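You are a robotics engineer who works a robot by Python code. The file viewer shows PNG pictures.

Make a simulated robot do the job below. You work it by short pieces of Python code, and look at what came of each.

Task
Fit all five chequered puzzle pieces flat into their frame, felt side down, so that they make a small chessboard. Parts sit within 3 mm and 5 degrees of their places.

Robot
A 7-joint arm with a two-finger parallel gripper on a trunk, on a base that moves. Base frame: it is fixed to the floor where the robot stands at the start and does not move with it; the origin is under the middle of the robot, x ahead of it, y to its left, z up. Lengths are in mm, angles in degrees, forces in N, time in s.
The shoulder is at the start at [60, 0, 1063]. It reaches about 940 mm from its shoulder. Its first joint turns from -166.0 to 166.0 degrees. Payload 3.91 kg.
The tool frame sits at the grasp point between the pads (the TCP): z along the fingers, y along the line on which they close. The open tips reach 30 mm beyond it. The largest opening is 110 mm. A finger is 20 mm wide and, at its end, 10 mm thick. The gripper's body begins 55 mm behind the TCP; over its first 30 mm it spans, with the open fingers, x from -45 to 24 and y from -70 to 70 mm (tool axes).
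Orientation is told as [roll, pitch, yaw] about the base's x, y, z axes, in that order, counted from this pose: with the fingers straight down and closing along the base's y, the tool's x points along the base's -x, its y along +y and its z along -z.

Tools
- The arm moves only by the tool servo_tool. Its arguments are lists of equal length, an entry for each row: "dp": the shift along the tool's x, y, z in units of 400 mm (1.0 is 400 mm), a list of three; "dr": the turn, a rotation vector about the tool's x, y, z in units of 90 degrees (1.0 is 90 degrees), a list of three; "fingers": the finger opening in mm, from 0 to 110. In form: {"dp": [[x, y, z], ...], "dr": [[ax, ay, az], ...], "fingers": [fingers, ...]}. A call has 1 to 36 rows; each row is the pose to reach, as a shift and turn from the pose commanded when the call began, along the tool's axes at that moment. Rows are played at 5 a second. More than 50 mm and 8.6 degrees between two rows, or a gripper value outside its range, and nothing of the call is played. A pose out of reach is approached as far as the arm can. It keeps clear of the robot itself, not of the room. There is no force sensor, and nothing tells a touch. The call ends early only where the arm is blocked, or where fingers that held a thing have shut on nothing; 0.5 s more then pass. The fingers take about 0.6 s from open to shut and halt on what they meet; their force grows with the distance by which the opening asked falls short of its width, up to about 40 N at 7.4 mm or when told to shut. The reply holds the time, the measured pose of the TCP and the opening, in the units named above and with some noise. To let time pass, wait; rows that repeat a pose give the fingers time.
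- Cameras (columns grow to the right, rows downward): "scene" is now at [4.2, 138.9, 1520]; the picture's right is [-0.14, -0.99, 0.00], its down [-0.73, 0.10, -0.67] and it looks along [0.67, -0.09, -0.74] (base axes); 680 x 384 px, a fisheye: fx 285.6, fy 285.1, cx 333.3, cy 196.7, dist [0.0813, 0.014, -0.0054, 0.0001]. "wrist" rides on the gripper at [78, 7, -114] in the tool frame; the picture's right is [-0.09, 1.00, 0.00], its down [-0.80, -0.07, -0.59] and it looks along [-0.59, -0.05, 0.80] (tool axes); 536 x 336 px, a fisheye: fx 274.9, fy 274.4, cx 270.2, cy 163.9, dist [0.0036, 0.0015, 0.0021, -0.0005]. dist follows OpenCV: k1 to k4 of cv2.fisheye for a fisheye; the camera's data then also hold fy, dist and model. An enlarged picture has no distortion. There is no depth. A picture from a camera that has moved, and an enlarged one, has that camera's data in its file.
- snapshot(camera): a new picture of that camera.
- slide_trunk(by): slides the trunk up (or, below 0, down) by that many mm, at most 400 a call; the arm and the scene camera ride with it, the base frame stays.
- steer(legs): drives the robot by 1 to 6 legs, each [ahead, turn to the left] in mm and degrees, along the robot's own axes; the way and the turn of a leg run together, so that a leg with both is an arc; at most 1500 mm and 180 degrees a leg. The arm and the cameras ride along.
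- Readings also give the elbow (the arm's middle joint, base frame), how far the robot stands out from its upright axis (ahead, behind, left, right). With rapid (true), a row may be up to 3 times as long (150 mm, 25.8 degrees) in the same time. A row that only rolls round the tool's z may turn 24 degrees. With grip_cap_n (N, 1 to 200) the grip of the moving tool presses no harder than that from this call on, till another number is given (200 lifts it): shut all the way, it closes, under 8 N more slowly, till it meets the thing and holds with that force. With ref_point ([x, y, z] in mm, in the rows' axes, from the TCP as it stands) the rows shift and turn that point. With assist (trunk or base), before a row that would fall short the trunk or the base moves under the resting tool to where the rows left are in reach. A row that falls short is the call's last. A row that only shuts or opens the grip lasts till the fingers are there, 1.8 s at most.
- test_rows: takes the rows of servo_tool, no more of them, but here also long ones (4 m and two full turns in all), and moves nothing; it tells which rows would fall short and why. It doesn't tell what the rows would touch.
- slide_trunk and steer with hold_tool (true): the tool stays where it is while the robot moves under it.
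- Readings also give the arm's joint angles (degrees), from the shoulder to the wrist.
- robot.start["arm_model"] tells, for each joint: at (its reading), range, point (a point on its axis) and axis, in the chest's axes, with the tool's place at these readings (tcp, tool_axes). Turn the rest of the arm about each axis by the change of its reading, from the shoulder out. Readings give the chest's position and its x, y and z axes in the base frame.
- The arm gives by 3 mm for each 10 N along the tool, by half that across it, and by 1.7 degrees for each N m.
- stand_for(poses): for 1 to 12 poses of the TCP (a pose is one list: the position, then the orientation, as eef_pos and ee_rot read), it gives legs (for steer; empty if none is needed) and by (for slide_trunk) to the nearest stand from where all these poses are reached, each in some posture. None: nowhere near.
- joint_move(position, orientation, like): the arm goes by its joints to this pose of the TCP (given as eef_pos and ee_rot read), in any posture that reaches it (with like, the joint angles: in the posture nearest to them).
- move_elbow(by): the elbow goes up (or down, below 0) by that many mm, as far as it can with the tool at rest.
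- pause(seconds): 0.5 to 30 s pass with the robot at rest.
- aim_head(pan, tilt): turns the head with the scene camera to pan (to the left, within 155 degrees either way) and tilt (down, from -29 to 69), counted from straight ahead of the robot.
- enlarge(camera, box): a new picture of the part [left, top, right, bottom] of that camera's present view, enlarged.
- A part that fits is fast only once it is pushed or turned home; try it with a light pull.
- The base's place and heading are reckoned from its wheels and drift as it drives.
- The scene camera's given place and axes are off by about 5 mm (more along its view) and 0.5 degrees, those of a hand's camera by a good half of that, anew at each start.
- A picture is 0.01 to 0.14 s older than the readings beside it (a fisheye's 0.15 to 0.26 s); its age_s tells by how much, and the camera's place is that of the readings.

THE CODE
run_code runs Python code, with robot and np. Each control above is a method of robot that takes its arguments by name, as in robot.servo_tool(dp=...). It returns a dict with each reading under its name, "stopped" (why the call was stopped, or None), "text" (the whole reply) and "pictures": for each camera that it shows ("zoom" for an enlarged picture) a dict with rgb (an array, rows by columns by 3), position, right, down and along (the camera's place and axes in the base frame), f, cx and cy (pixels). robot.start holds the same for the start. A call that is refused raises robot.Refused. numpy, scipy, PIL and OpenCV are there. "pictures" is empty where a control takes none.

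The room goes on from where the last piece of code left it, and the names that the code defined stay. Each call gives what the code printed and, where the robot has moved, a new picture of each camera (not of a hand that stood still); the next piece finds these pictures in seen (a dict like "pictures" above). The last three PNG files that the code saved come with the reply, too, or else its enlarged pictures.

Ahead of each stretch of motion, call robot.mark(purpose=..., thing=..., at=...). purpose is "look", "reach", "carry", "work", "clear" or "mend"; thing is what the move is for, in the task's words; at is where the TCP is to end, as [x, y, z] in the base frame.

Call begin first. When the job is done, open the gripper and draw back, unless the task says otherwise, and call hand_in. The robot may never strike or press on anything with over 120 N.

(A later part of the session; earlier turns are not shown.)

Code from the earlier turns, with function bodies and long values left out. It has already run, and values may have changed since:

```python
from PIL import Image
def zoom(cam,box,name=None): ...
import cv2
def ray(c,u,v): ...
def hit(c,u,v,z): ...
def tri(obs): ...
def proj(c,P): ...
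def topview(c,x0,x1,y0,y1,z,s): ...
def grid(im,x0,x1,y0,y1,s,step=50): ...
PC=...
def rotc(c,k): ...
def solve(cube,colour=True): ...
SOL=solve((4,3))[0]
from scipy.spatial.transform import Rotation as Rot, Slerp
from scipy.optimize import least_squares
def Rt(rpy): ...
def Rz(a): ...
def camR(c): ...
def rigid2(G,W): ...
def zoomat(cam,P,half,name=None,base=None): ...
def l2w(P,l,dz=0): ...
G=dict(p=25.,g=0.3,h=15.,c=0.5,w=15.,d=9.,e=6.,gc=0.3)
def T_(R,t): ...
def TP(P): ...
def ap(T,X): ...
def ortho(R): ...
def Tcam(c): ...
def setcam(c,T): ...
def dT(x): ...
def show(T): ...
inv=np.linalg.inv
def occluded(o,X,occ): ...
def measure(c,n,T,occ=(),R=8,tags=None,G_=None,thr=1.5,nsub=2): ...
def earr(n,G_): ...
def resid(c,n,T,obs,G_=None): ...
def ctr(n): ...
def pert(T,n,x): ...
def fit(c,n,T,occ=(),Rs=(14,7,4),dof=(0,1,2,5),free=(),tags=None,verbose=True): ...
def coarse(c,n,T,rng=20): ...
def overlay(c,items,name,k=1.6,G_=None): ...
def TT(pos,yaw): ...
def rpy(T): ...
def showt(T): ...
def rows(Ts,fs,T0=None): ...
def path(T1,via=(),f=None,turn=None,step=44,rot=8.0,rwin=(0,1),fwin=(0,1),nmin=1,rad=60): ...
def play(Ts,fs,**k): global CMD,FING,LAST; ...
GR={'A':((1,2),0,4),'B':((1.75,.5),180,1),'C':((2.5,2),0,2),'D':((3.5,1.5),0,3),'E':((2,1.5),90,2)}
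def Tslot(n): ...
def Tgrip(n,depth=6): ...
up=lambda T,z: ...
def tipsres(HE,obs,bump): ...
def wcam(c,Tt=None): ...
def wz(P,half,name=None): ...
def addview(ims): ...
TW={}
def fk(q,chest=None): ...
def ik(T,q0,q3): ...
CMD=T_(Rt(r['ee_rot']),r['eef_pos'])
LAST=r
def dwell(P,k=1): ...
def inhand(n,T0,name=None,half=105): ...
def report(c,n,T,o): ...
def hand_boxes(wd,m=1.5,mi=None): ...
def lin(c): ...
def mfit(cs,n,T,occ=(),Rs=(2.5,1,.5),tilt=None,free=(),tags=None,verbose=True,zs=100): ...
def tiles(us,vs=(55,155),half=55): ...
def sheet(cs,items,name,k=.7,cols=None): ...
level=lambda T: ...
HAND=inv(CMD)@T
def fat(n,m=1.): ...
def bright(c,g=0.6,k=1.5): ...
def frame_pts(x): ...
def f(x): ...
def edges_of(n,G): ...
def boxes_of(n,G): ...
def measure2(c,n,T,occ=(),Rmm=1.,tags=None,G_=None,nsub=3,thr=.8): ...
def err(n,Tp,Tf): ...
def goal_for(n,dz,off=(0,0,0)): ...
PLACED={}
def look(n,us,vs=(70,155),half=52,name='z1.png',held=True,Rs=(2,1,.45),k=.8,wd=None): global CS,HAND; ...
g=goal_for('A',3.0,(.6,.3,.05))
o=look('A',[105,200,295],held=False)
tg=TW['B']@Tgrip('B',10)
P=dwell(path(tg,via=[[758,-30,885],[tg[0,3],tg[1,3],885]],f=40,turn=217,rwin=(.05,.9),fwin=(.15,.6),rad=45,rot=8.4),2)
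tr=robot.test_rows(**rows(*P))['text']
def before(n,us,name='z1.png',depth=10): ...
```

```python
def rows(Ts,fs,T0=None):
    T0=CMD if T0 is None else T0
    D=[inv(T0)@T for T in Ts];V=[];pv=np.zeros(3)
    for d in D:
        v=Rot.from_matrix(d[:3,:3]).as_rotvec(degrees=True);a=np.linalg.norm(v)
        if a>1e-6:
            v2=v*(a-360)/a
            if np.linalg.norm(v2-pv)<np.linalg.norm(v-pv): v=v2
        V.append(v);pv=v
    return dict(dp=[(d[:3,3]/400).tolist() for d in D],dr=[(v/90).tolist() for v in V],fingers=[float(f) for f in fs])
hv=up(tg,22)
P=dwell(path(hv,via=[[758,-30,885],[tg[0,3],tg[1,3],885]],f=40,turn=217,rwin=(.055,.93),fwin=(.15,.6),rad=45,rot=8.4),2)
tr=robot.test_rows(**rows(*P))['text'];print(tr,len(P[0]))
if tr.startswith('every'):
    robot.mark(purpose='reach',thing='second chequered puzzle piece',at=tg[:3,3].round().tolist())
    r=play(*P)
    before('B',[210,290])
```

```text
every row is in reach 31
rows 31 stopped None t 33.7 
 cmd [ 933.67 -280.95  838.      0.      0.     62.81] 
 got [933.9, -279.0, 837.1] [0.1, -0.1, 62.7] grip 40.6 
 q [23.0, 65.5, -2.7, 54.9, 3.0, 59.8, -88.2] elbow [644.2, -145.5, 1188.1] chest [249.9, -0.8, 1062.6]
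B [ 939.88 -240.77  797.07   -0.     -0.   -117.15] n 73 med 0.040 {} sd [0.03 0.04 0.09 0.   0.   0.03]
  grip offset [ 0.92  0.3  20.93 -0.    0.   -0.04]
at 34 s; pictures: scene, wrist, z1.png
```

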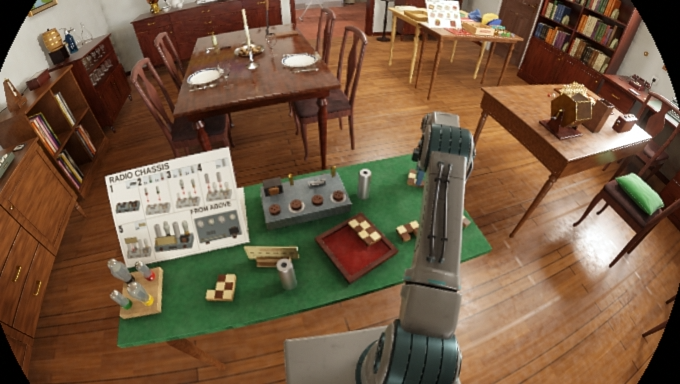

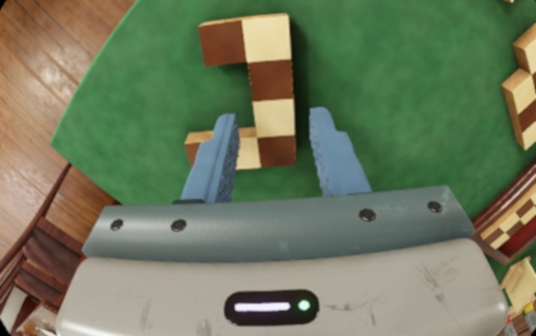

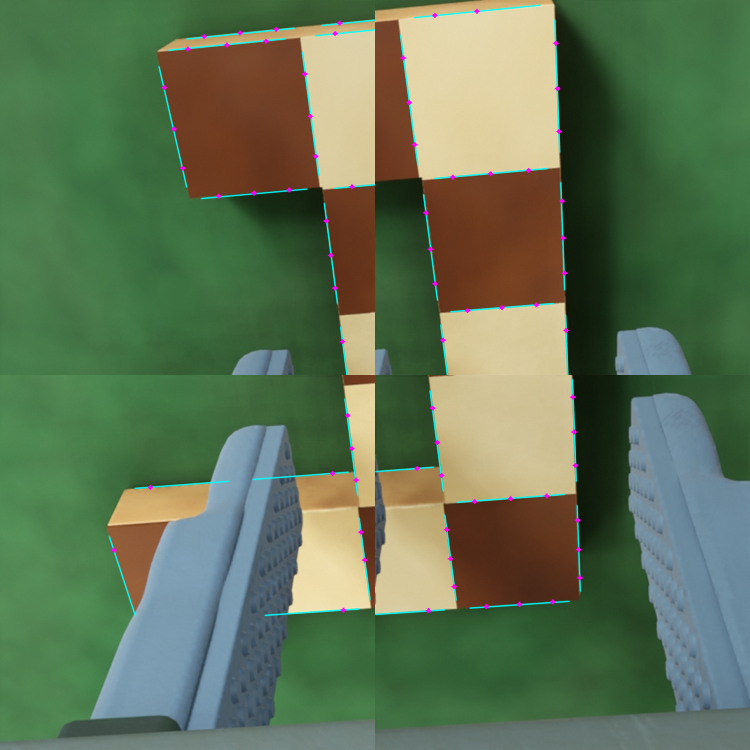

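```python
def grasp(n,us,depth=10):
    global HAND
    tg=level(TW[n]@Tgrip(n,depth));Ts,fs=dwell(path(tg,step=14),1)
    r=play(Ts+[tg],fs+[0])
    cs=tiles(us,(70,155),52);T,O,_=mfit(cs,n,TW[n],[(CMD,hand_boxes(LAST['grip_width'],mi=-.8))],Rs=(3,1.5,.5),tilt=1);sheet(cs,[(n,T,O)],'z1.png',.7)
    HAND=inv(CMD)@T;print('  in hand',show(HAND@Tgrip(n,0)))
grasp('B',[200,285])
```

```text
rows 5 stopped None t 35.1 
 cmd [ 932.98 -281.62  817.07    0.      0.     62.85] 
 got [933.4, -281.8, 816.6] [0.1, -0.1, 62.7] grip 23.0 
 q [23.2, 67.2, -2.5, 54.7, 2.9, 58.2, -88.3] elbow [646.1, -144.8, 1174.9] chest [250.1, -0.9, 1062.5]
B [ 939.87 -240.39  796.56   -0.02   -0.08 -116.95] n 72 med 0.034 {} sd [0.03 0.05 0.1  0.09 0.1  0.03]
  in hand [-0.42  0.04 -9.54 -0.02  0.08 -0.2 ]
at 35 s; pictures: scene, wrist, z1.png
```

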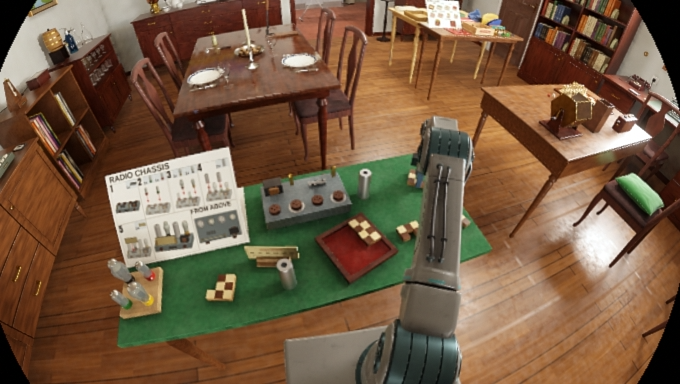

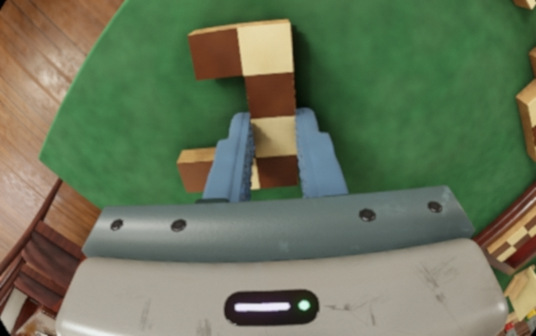

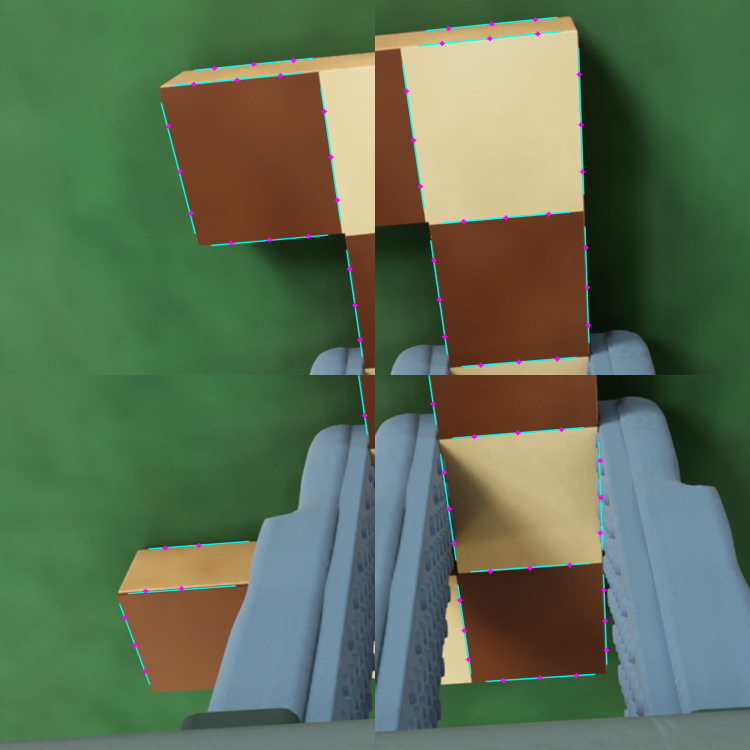

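```python
CANS=[((903,-65),20,894),((603,213),20,893)]
def clearance(Ts,n=None):
    pts=[(x,y,z) for x in(-45,0,24) for y in(-85,-40,0,40,85) for z in(-55,)]+[(x,y,-92) for x in(55,105) for y in(-20,32)]+[(x,y,z) for x in(-10,10) for y in(-60,-30,30,60) for z in(30,)]
    pts=np.array(pts,float)
    if n: pts=np.vstack([pts,ap(HAND,[((a+u)*25,(b+v)*25,-16) for a,b in PC[n] for u in(0,1) for v in(0,1)])])
    m=1e9
    for T in Ts:
        X=ap(T,pts)
        for c,r_,top in CANS: m=min(m,np.maximum(np.linalg.norm(X[:,:2]-c,axis=1)-r_,X[:,2]-top).min())
    return m
OFF=(0,.2,0)
goal=goal_for('B',2,OFF);tg=goal_for('B',21,OFF);print(showt(tg))
P=dwell(path(tg,via=[[931,-280,885],[785,-130,885],[tg[0,3],tg[1,3],885]],turn=-127,rwin=(.07,.85),rad=50,step=32),3)
tr=robot.test_rows(**rows(*P))['text'];cl=clearance(P[0],'B');print(tr,len(P[0]),cl)
if tr.startswith('every') and cl>20:
    robot.mark(purpose='carry',thing='second chequered puzzle piece',at=goal[:3,3].round().tolist())
    r=play(*P)
    look('B',[110,205,300],vs=(55,150),Rs=(3,1.5,.8,.45))
```

```text
[751.47  41.66 846.43   0.     0.   -64.04]
every row is in reach 24 46.0
rows 24 stopped None t 40.2 
 cmd [751.47  41.66 846.43   0.     0.   -64.04] 
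 got [751.7, 43.2, 847.9] [0.2, -0.1, -64.0] grip 22.9 
 q [-29.7, 39.7, -29.6, 117.9, 36.9, 31.6, 37.4] elbow [552.9, 117.6, 1336.2] chest [250.0, -0.7, 1062.5]
B [780.23  11.17 825.6    0.06  -0.1  116.05] n 65 med 0.028 {} sd [0.02 0.05 0.09 0.09 0.09 0.03]
  in hand [-0.57 -0.01 -9.25  0.06  0.1  -0.08]
F [601.25  35.21 797.09  -0.04   0.03 -63.96] n 136 med 0.011 {} sd [0.05 0.03 0.15 0.07 0.13 0.03]
A not seen
  ERR B [ 0.17  0.23 20.72 -0.03  0.07  0.  ]
at 40 s; pictures: scene, wrist, z1.png
```

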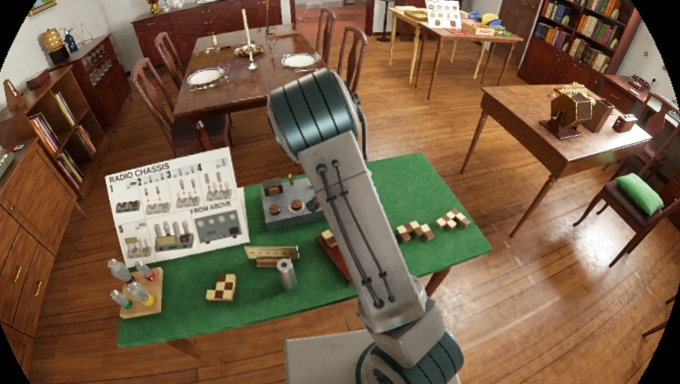

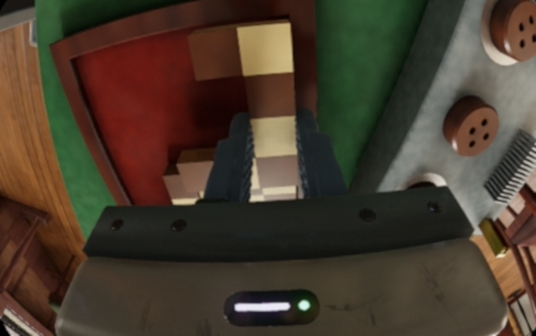

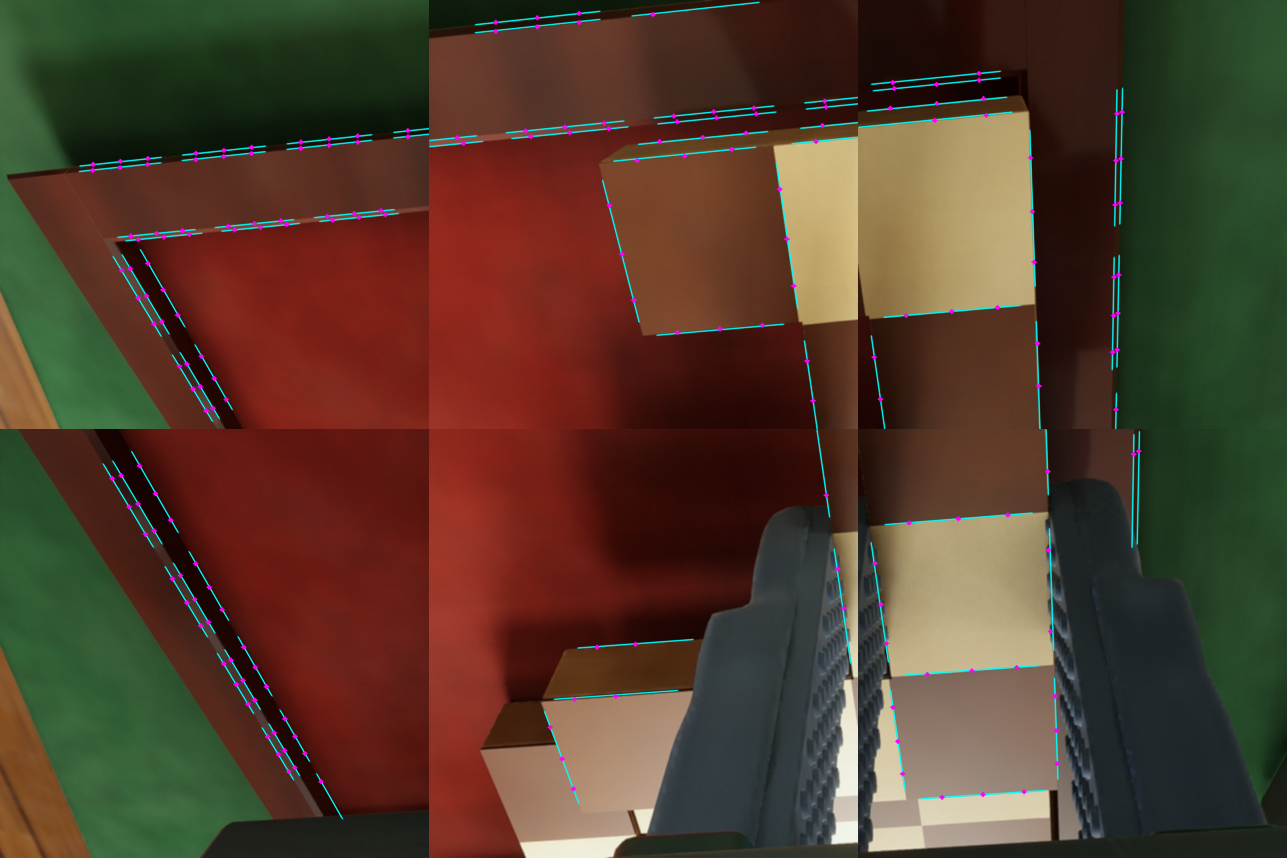

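```python
r=play([goal_for('B',z,(-.25,.15,0)) for z in (19.5,17.5,15,12.5,10.5,10.5,10.5)],[0]*7)
look('B',[100,200,300],vs=(55,150))
```

```text
rows 7 stopped None t 41.7 
 cmd [751.22  41.98 836.21   0.     0.   -64.04] 
 got [750.9, 42.9, 836.4] [0.2, -0.1, -64.0] grip 22.9 
 q [-28.7, 40.9, -28.4, 117.8, 37.9, 30.3, 36.6] elbow [559.9, 116.5, 1329.6] chest [250.0, -0.7, 1062.5]
B [779.97  11.5  815.4    0.09  -0.1  116.02] n 61 med 0.028 {} sd [0.03 0.05 0.09 0.1  0.09 0.03]
  in hand [-0.56  0.01 -9.27  0.09  0.1  -0.06]
F [601.05  34.81 797.17   0.19   0.02 -63.88] n 139 med 0.022 {} sd [0.05 0.04 0.12 0.06 0.09 0.04]
A not seen
  ERR B [-0.35  0.52  9.95 -0.29  0.08 -0.1 ]
at 42 s; pictures: scene, wrist, z1.png
```

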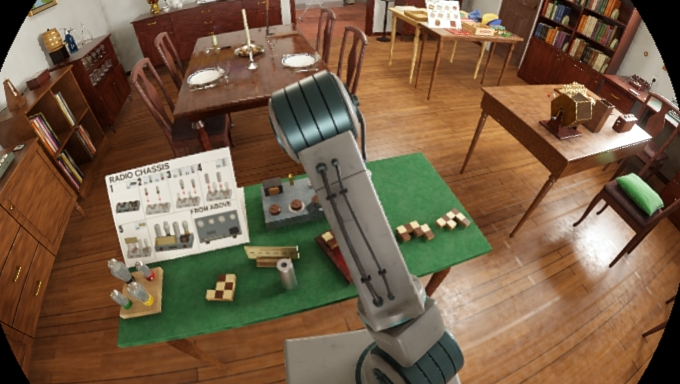

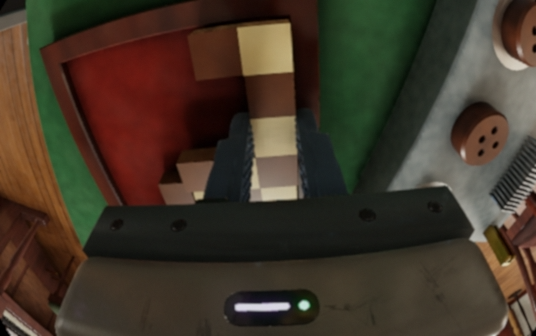

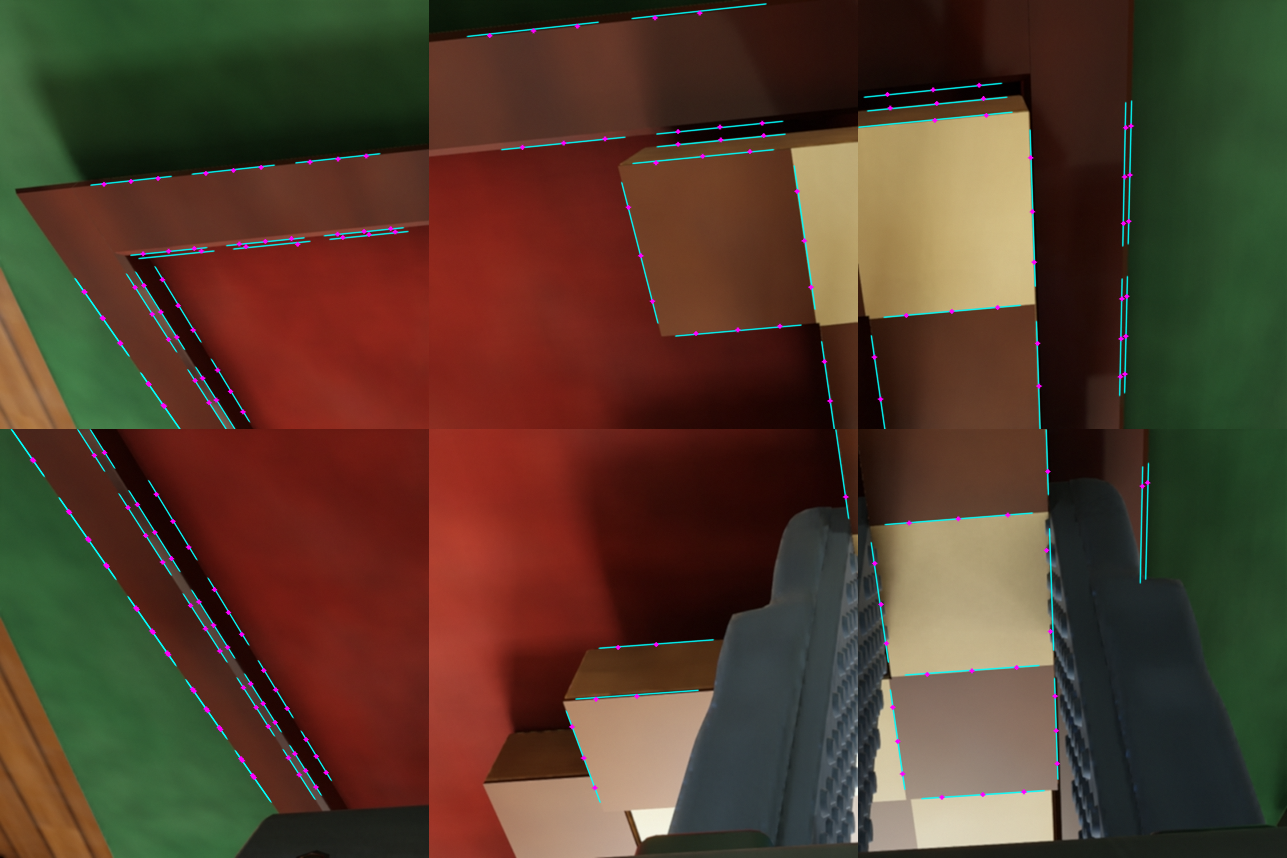

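```python
r=play([goal_for('B',z,(.05,.35,-.03)) for z in (8.5,6,3.8,2.2,2.2,2.2)],[0]*6)
look('B',[95,197,300],vs=(55,150))
```

```text
rows 6 stopped None t 43.0 
 cmd [751.34  41.6  828.47   0.     0.   -63.97] 
 got [751.6, 41.9, 828.5] [0.2, -0.1, -64.0] grip 22.9 
 q [-27.9, 41.8, -27.4, 117.7, 38.7, 29.3, 35.9] elbow [564.3, 114.0, 1323.0] chest [250.0, -0.7, 1062.5]
B [780.18  11.08 807.52   0.25  -0.01 116.11] n 60 med 0.033 {} sd [0.03 0.05 0.09 0.1  0.1  0.03]
  in hand [-0.61  0.09 -9.12  0.25  0.01 -0.08]
F [600.9   35.29 798.07   0.14   0.04 -63.92] n 165 med 0.018 {} sd [0.04 0.02 0.11 0.05 0.09 0.02]
A not seen
  ERR B [ 0.57  0.38  1.31 -0.39 -0.02  0.04]
at 43 s; pictures: scene, wrist, z1.png
```

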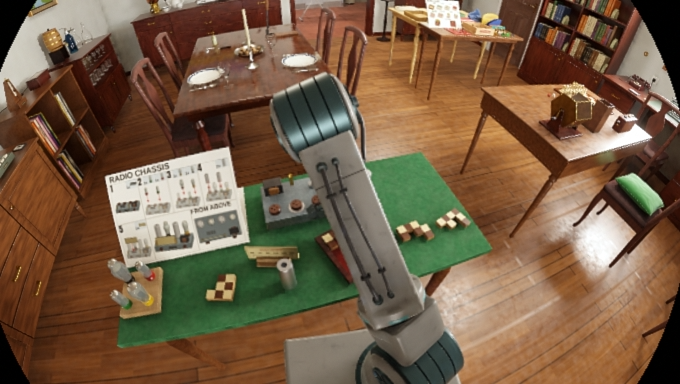

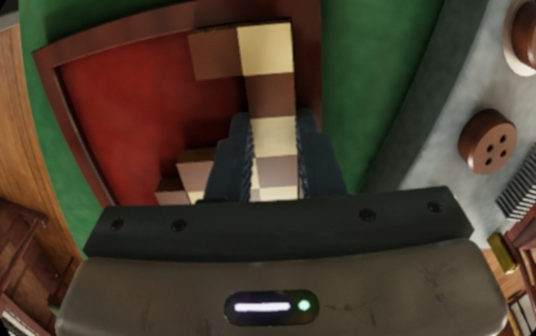

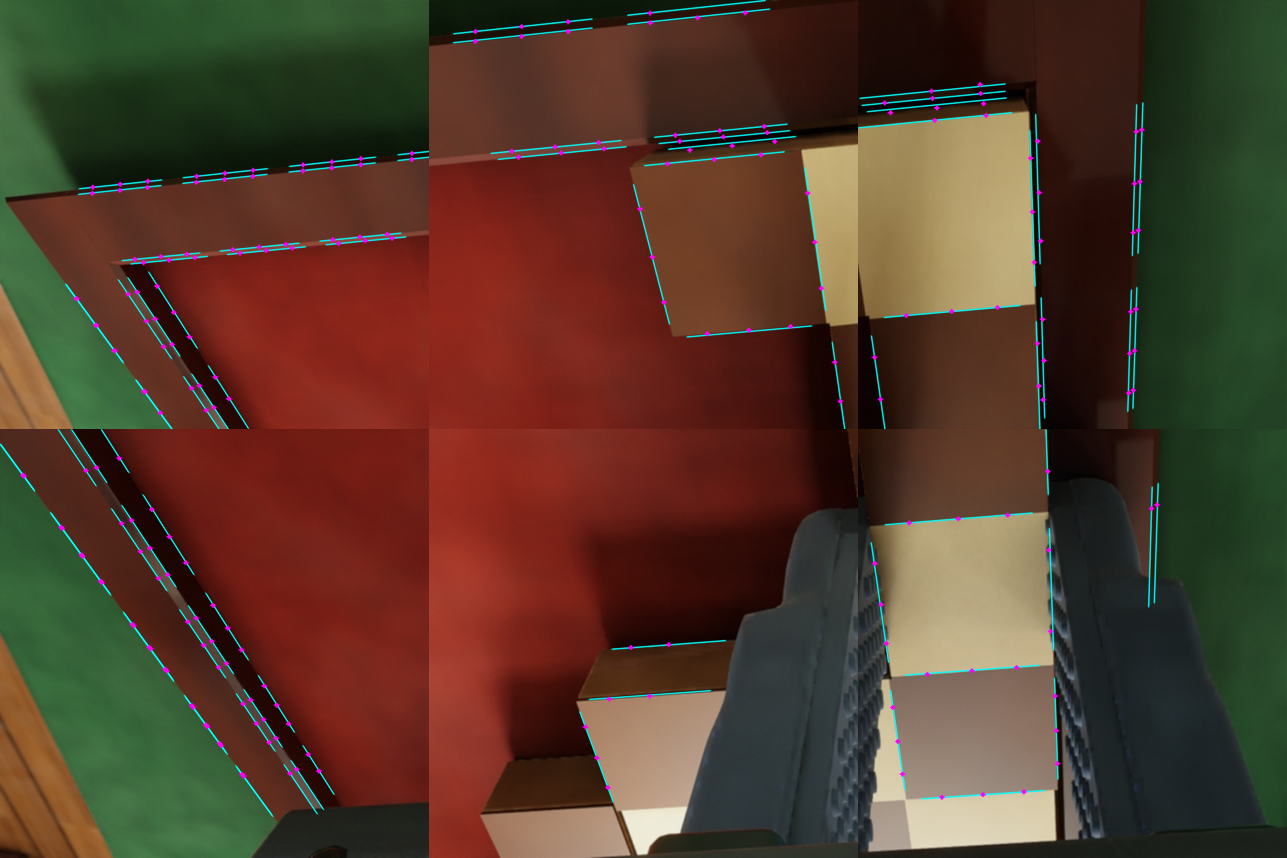

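```python
robot.mark(purpose='clear',thing='second chequered puzzle piece',at=up(CMD,35)[:3,3].round().tolist())
PLACED['B']=T_(np.eye(3),[.5,.35,0])@Tslot('B')
r=play([CMD.copy()]*2,[32]*2)
o=look('B',[95,197,300],vs=(55,150),held=False,name='z2.png')
PLACED['B']=inv(TW['F'])@o['B']
GR['C']=((2.45,2),0,2)
TW['C']=TP([671.0,-154.4,796.5,-76.8])
tg=TW['C']@Tgrip('C',10);hv=up(tg,22)
P=dwell(path(hv,via=[[CMD[0,3],CMD[1,3],872],[tg[0,3],tg[1,3],872]],f=64,rwin=(.15,.85),fwin=(.15,.7),rad=40,step=36),2)
tr=robot.test_rows(**rows(*P))['text'];cl=clearance(P[0]);print(tr,len(P[0]),cl)
if tr.startswith('every') and cl>20:
    robot.mark(purpose='reach',thing='third chequered puzzle piece',at=tg[:3,3].round().tolist())
    r=play(*P)
    before('C',[215,295])
```

```text
rows 2 stopped None t 43.8 
 cmd [751.34  41.6  828.47   0.     0.   -63.97] 
 got [751.8, 42.0, 828.5] [0.2, -0.1, -64.0] grip 31.8 
 q [-27.9, 41.8, -27.4, 117.7, 38.6, 29.3, 35.9] elbow [564.3, 114.0, 1323.0] chest [250.0, -0.7, 1062.5]
F [600.87  35.16 798.07   0.08   0.05 -63.89] n 171 med 0.018 {} sd [0.03 0.02 0.11 0.05 0.08 0.02]
A [801.22 -33.8  806.01  -0.08  -0.05 116.26] n 6 med 0.002 {} sd [26.92 13.25  0.5   0.    0.    0.17]
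  placed A [ 0.2  -0.48 -0.13  0.    0.    0.15]
B [780.01  11.09 806.06  -0.08  -0.05 116.09] n 51 med 0.051 {} sd [0.02 0.04 0.08 0.   0.   0.03]
  placed B [ 0.43  0.3  -0.13  0.   -0.   -0.02]
every row is in reach 12 43.70357177746375
rows 12 stopped None t 46.3 
 cmd [ 733.67 -202.61  838.5     0.      0.    -76.8 ] 
 got [734.9, -201.6, 839.3] [-0.1, 0.0, -76.9] grip 64.3 
 q [0.5, 43.9, -31.7, 112.3, 39.2, 35.0, 18.7] elbow [594.6, -22.0, 1314.2] chest [249.9, -0.8, 1062.5]
C [ 670.88 -154.27  795.12    0.     -0.    -76.59] n 76 med 0.028 {} sd [0.02 0.05 0.08 0.   0.   0.03]
  grip offset [ 0.34  0.14 23.38 -0.   -0.   -0.21]
at 46 s; pictures: scene, wrist, z2.png, z1.png
```

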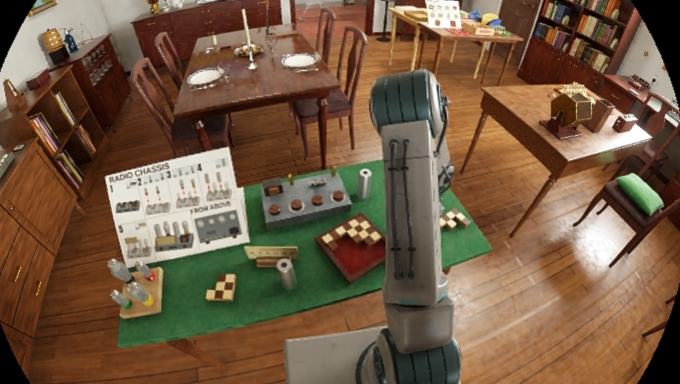

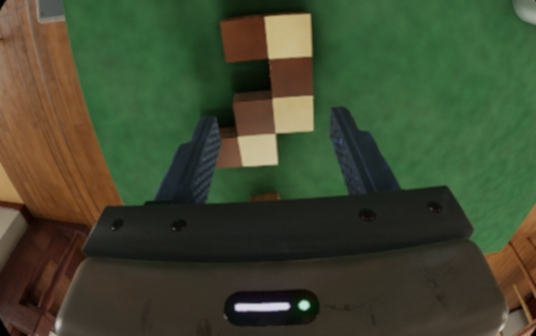

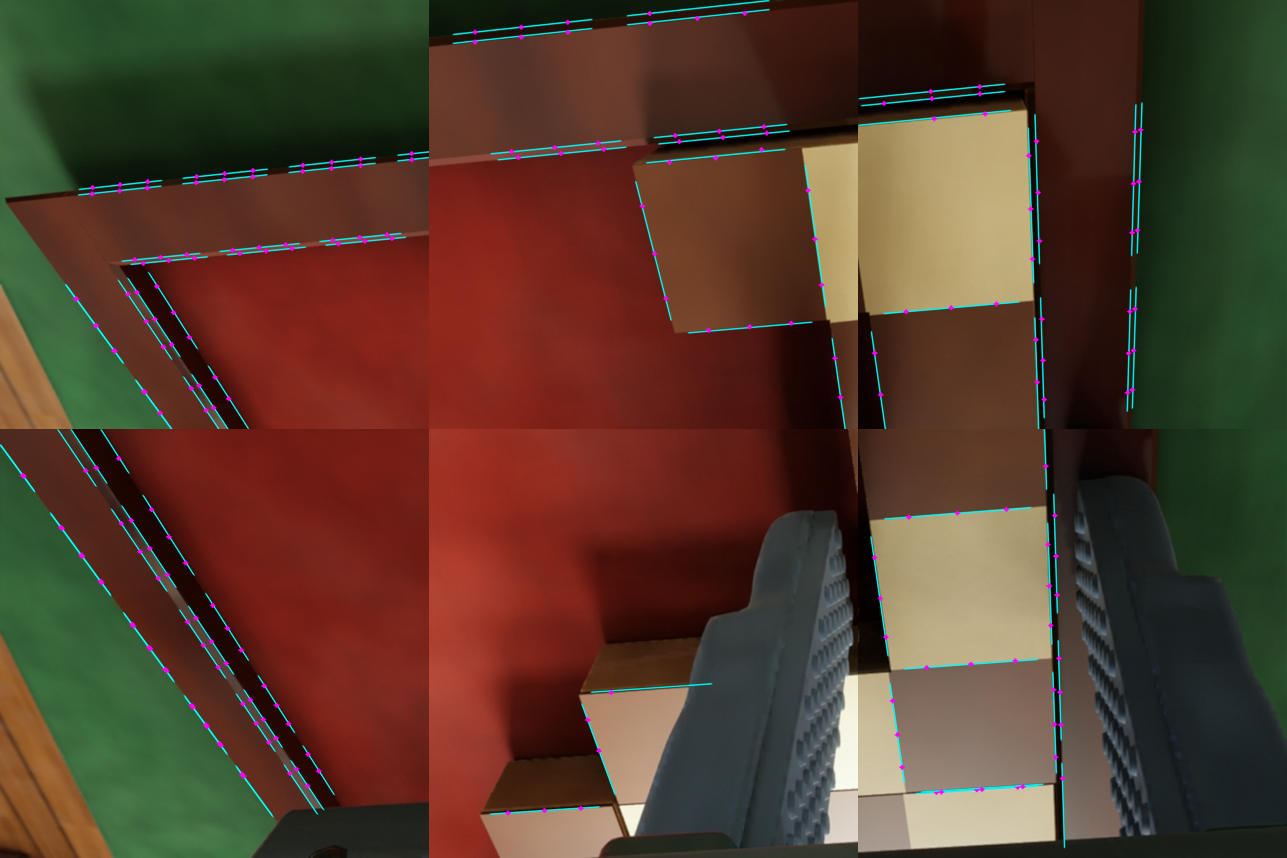

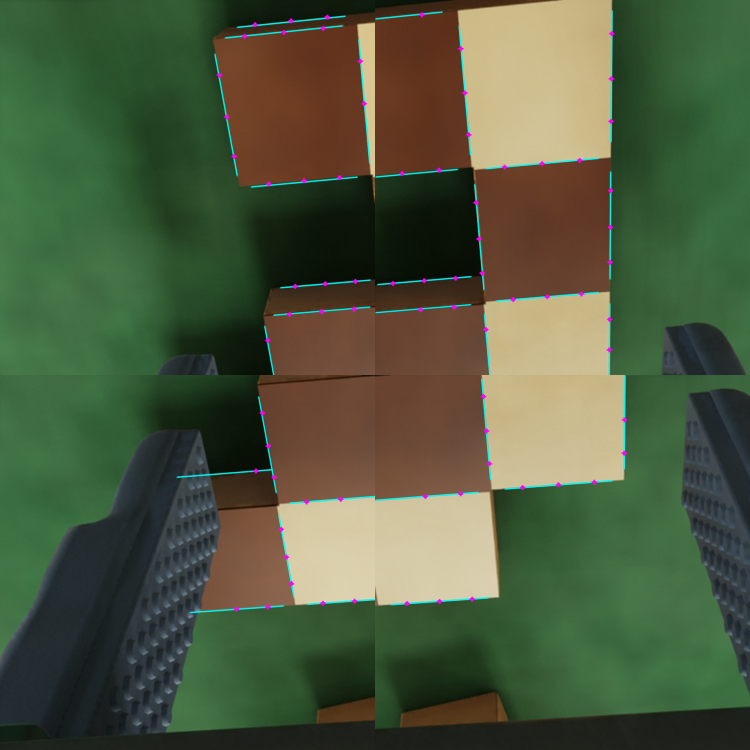

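```python
grasp('C',[215,300])
assert LAST['stopped'] is None and 47<LAST['grip_width']<50 and abs(show(HAND@Tgrip('C',0))[2]+10)<1.5
OFF=(.35,-.2,0)
goal=goal_for('C',2,OFF);tg=goal_for('C',21,OFF);print(showt(tg))
P=dwell(path(tg,via=[[CMD[0,3],CMD[1,3],878],[tg[0,3],tg[1,3],878]],rwin=(.09,.85),rad=40,step=30),3)
tr=robot.test_rows(**rows(*P))['text'];cl=clearance(P[0],'C');print(tr,len(P[0]),cl)
if tr.startswith('every') and cl>20:
    robot.mark(purpose='carry',thing='third chequered puzzle piece',at=goal[:3,3].round().tolist())
    r=play(*P)
    look('C',[115,215,315],vs=(55,150),Rs=(3,1.5,.8,.45))
```

```text
rows 6 stopped None t 48.3 
 cmd [ 733.72 -202.26  815.12    0.      0.    -76.59] 
 got [734.2, -200.4, 815.9] [-0.2, -0.2, -76.8] grip 48.7 
 q [2.3, 46.3, -29.3, 112.3, 41.1, 32.2, 17.1] elbow [607.1, -28.9, 1299.9] chest [250.0, -0.8, 1062.5]
C [ 670.93 -155.26  795.36   -0.06   -0.04  -76.49] n 81 med 0.037 {} sd [0.02 0.05 0.09 0.08 0.14 0.04]
  in hand [ -0.86  -0.05 -10.23   0.06  -0.04  -0.1 ]
[688.44  49.93 846.92   0.     0.    26.01]
every row is in reach 21 77.59961496168506
rows 21 stopped None t 52.6 
 cmd [688.44  49.93 846.92   0.     0.    26.01] 
 got [688.4, 50.9, 846.0] [0.2, -0.2, 25.8] grip 48.7 
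 q [-14.1, 31.3, -7.6, 129.6, 12.5, 19.6, -30.0] elbow [535.0, 50.7, 1367.8] chest [250.1, -0.7, 1063.1]
C [656.15 -21.66 826.56   0.46  -0.22  26.06] n 64 med 0.026 {} sd [0.04 0.03 0.08 0.14 0.07 0.03]
  in hand [ -0.67  -0.37 -10.28  -0.46  -0.22  -0.06]
F [601.98  34.27 798.02  -0.02   0.02 -63.6 ] n 72 med 0.028 {} sd [0.04 0.04 0.06 0.08 0.1  0.04]
A [802.51 -33.43 806.11   0.02  -0.02 116.48] n 65 med 0.036 {} sd [0.12 0.07 0.14 0.   0.   0.04]
  placed A [-0.12 -0.52  0.19  0.   -0.    0.07]
B [780.91  11.02 806.18   0.02  -0.02 116.52] n 16 med 0.015 {} sd [0.08 0.04 0.1  0.   0.   0.05]
  placed B [ 0.44 -0.17  0.24 -0.   -0.    0.11]
  ERR C [-0.51 -1.1  21.13  0.23  0.43 -0.34]
at 53 s; pictures: scene, wrist, z1.png
```

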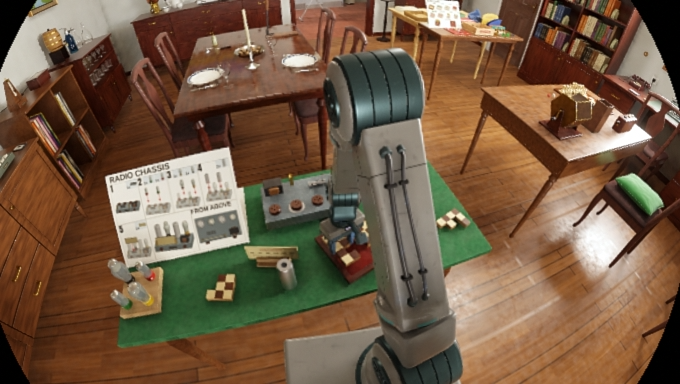

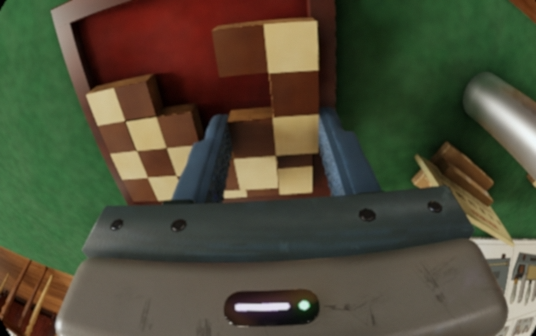

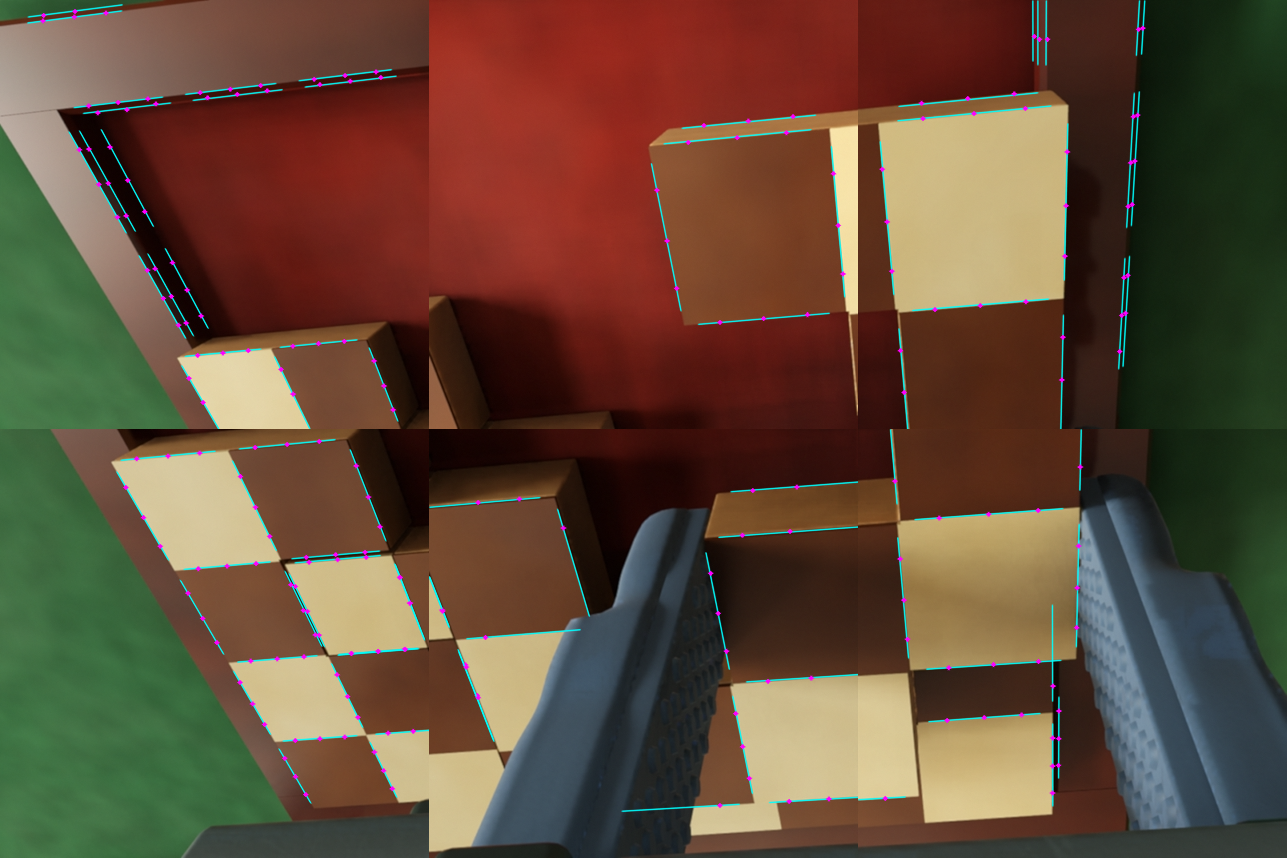

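```python
PO={'A':np.array([.55,-.48,.05]),'B':np.array([.43,.25,0.])}
def Toff(n,o,dz=0):
    m=ap(Tslot(n),ctr(n));return T_(np.eye(3),m+[o[0],o[1],dz])@T_(Rz(o[2]),[0,0,0])@T_(np.eye(3),-m)@Tslot(n)
def flat(T): return TP(show(T)[[0,1,2,5]])
def jfit(cs,occ,TF0,Rs=(2,1,.5,.35),ps=.2):
    ns=list(PO);x=np.zeros(7+3*len(ns));m=ap(TF0,ctr('F'));TF0=flat(TF0);TF0[:3,3]+=m-ap(TF0,ctr('F'))
    def un(x):
        TF=pert(TF0,'F',x[:6]);D={'F':TF}
        for i,n in enumerate(ns): D[n]=TF@Toff(n,PO[n]+x[7+3*i:10+3*i],x[6])
        return D
    for R in Rs:
        D=un(x);O={}
        for n in D:
            oc=list(occ)+[(D[m],boxes_of(m,G)) for m in D if m!=n]
            tags=(None if R<.9 else ('zz',)) if n=='F' else (('int','top') if R<.6 else ('int',))
            O[n]=[measure2(c,n,D[n],oc,R,tags) for c in cs]
        sg=max(.07,R/7)
        def f(x):
            D=un(x);e=np.concatenate([resid(c,n,D[n],o)*o[:,3] for n in D for c,o in zip(cs,O[n]) if len(o)])/sg
            return np.r_[np.sign(e)*np.sqrt(np.log1p(e*e)),x[:3]/[10,10,2],x[3:5]/(.15 if R<.9 else .05),x[6]/.1,x[7:]/np.tile([ps,ps,.6*ps],len(ns))*(1 if R<.9 else 5)]
        s=least_squares(f,x);x=s.x
    D=un(x);print('F',show(D['F']),'dz',round(x[6],2),{n:sum(map(len,O[n])) for n in D},'cost/n %.2f'%(2*s.cost/len(s.fun)))
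    for n in ns: print('  placed',n,err(n,D[n],D['F'])[[0,1,5]])
    return D,O
def gaps(n,Tn,D):
    """gaps of piece n's lower edges to each neighbour, by side"""
    TFi=inv(D['F']);out={}
    own={c:m for m in PC for c in SOL[m][3]};own[(4,3)]='cube'
    Dn=TFi@Tn@inv(Tslot(n))
    for (a,b) in SOL[n][3]:
        for d in[(1,0),(-1,0),(0,1),(0,-1)]:
            m=own.get((a+d[0],b+d[1]),'wall')
            if m==n or (m not in D and m not in('cube','wall')):continue
            for t in(-12,12):
                p=np.array([(a+.5+d[0]/2)*25-d[1]*t,(b+.5+d[1]/2)*25+d[0]*t,G['e']-15])
                q=ap(TFi@D[m]@inv(Tslot(m)),p) if m in D else p
                out.setdefault((d,m),[]).append((q-ap(Dn,p))[:2]@d+(.7 if m=='wall' else .6))
    return {k:round(float(min(v)),2) for k,v in sorted(out.items())}
def look2(n,us=None,vs=(55,150),half=52,held=True,name='z1.png',cs=None,Rs=(2,1,.7,.5,.35),ps=.2):
    global HAND,CS,DD
    wd=LAST['grip_width'];CS=cs=cs or tiles(us,vs,half);hb=[(CMD,hand_boxes(wd))];items=[]
    if held:
        T,O,_=mfit(cs,n,CMD@HAND,[(CMD,hand_boxes(wd,mi=-.8))]+[(TW['F']@Toff(m,PO[m]),boxes_of(m,G)) for m in PO]+[(TW['F'],boxes_of('F',G))],tilt=.3,Rs=(1.5,.5),verbose=False);HAND=inv(CMD)@T;items.append((n,T,O))
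        print('  in hand',show(HAND@Tgrip(n,0)));hb.append((T,fat(n,.5)))
    DD,O=jfit(cs,hb,TW['F'],Rs,ps);TW['F']=DD['F'];items+=[(m,DD[m],O[m]) for m in DD]
    if held: print('  ERR',n,err(n,T,DD['F']));print('  gaps',gaps(n,T,DD))
    if name: sheet(cs,items,name,.8,len(cs)//2)
look2('C',cs=CS)
```

```text
in hand [ -0.67  -0.37 -10.28  -0.47  -0.22  -0.06]
F [601.95  34.31 797.8    0.01  -0.09 -63.6 ] dz -0.05 {'F': 72, 'A': 65, 'B': 16} cost/n 0.38
  placed A [ 0.06 -0.42  0.08]
  placed B [0.43 0.1  0.01]
  ERR C [-0.41 -1.08 21.26  0.22  0.55 -0.34]
  gaps {((-1, 0), 'B'): -0.25, ((-1, 0), 'wall'): -0.16, ((0, 1), 'B'): 1.54, ((1, 0), 'B'): 1.31}
at 53 s; pictures: z1.png
```

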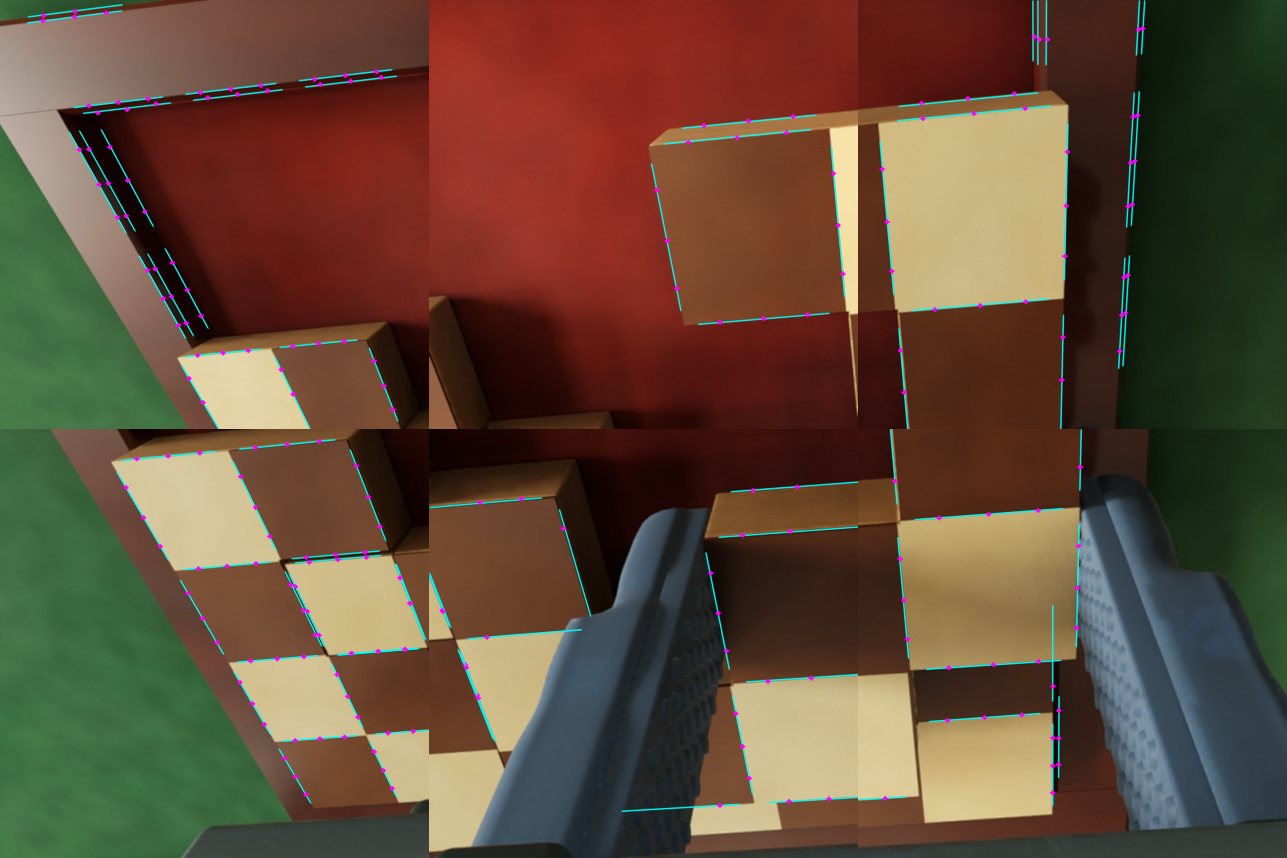

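```python
a=wcam(zoom('wrist',[108,90,188,170]));b=wcam(zoom('wrist',[45,0,135,90]));c_=wcam(zoom('wrist',[262,135,332,205]))
def drawall(c,D,k=2,g=.6):
    im=bright(c,g,k);f=lambda p:tuple(np.round(((np.array(p)+.5)*k-.5)*16).astype(int).tolist())
    for n,T in D.items():
        for A_,B_,tag,nr in edges_of(n,G):
            if tag in('bot','cubeb'):continue
            A_=np.array(A_);B_=np.array(B_);u=proj(c,ap(T,[A_*.62+B_*.38,A_*.38+B_*.62]))
            if np.abs(u).max()<2000: cv2.line(im,f(u[0]),f(u[1]),(0,255,255) if n=='F' else (0,0,255),1,cv2.LINE_AA,4)
    return im
for i,q in enumerate((a,b,c_)): Image.fromarray(drawall(q,DD)).save(f'z{i+1}.png')
```

```text
at 53 s; pictures: z1.png, z2.png, z3.png
```

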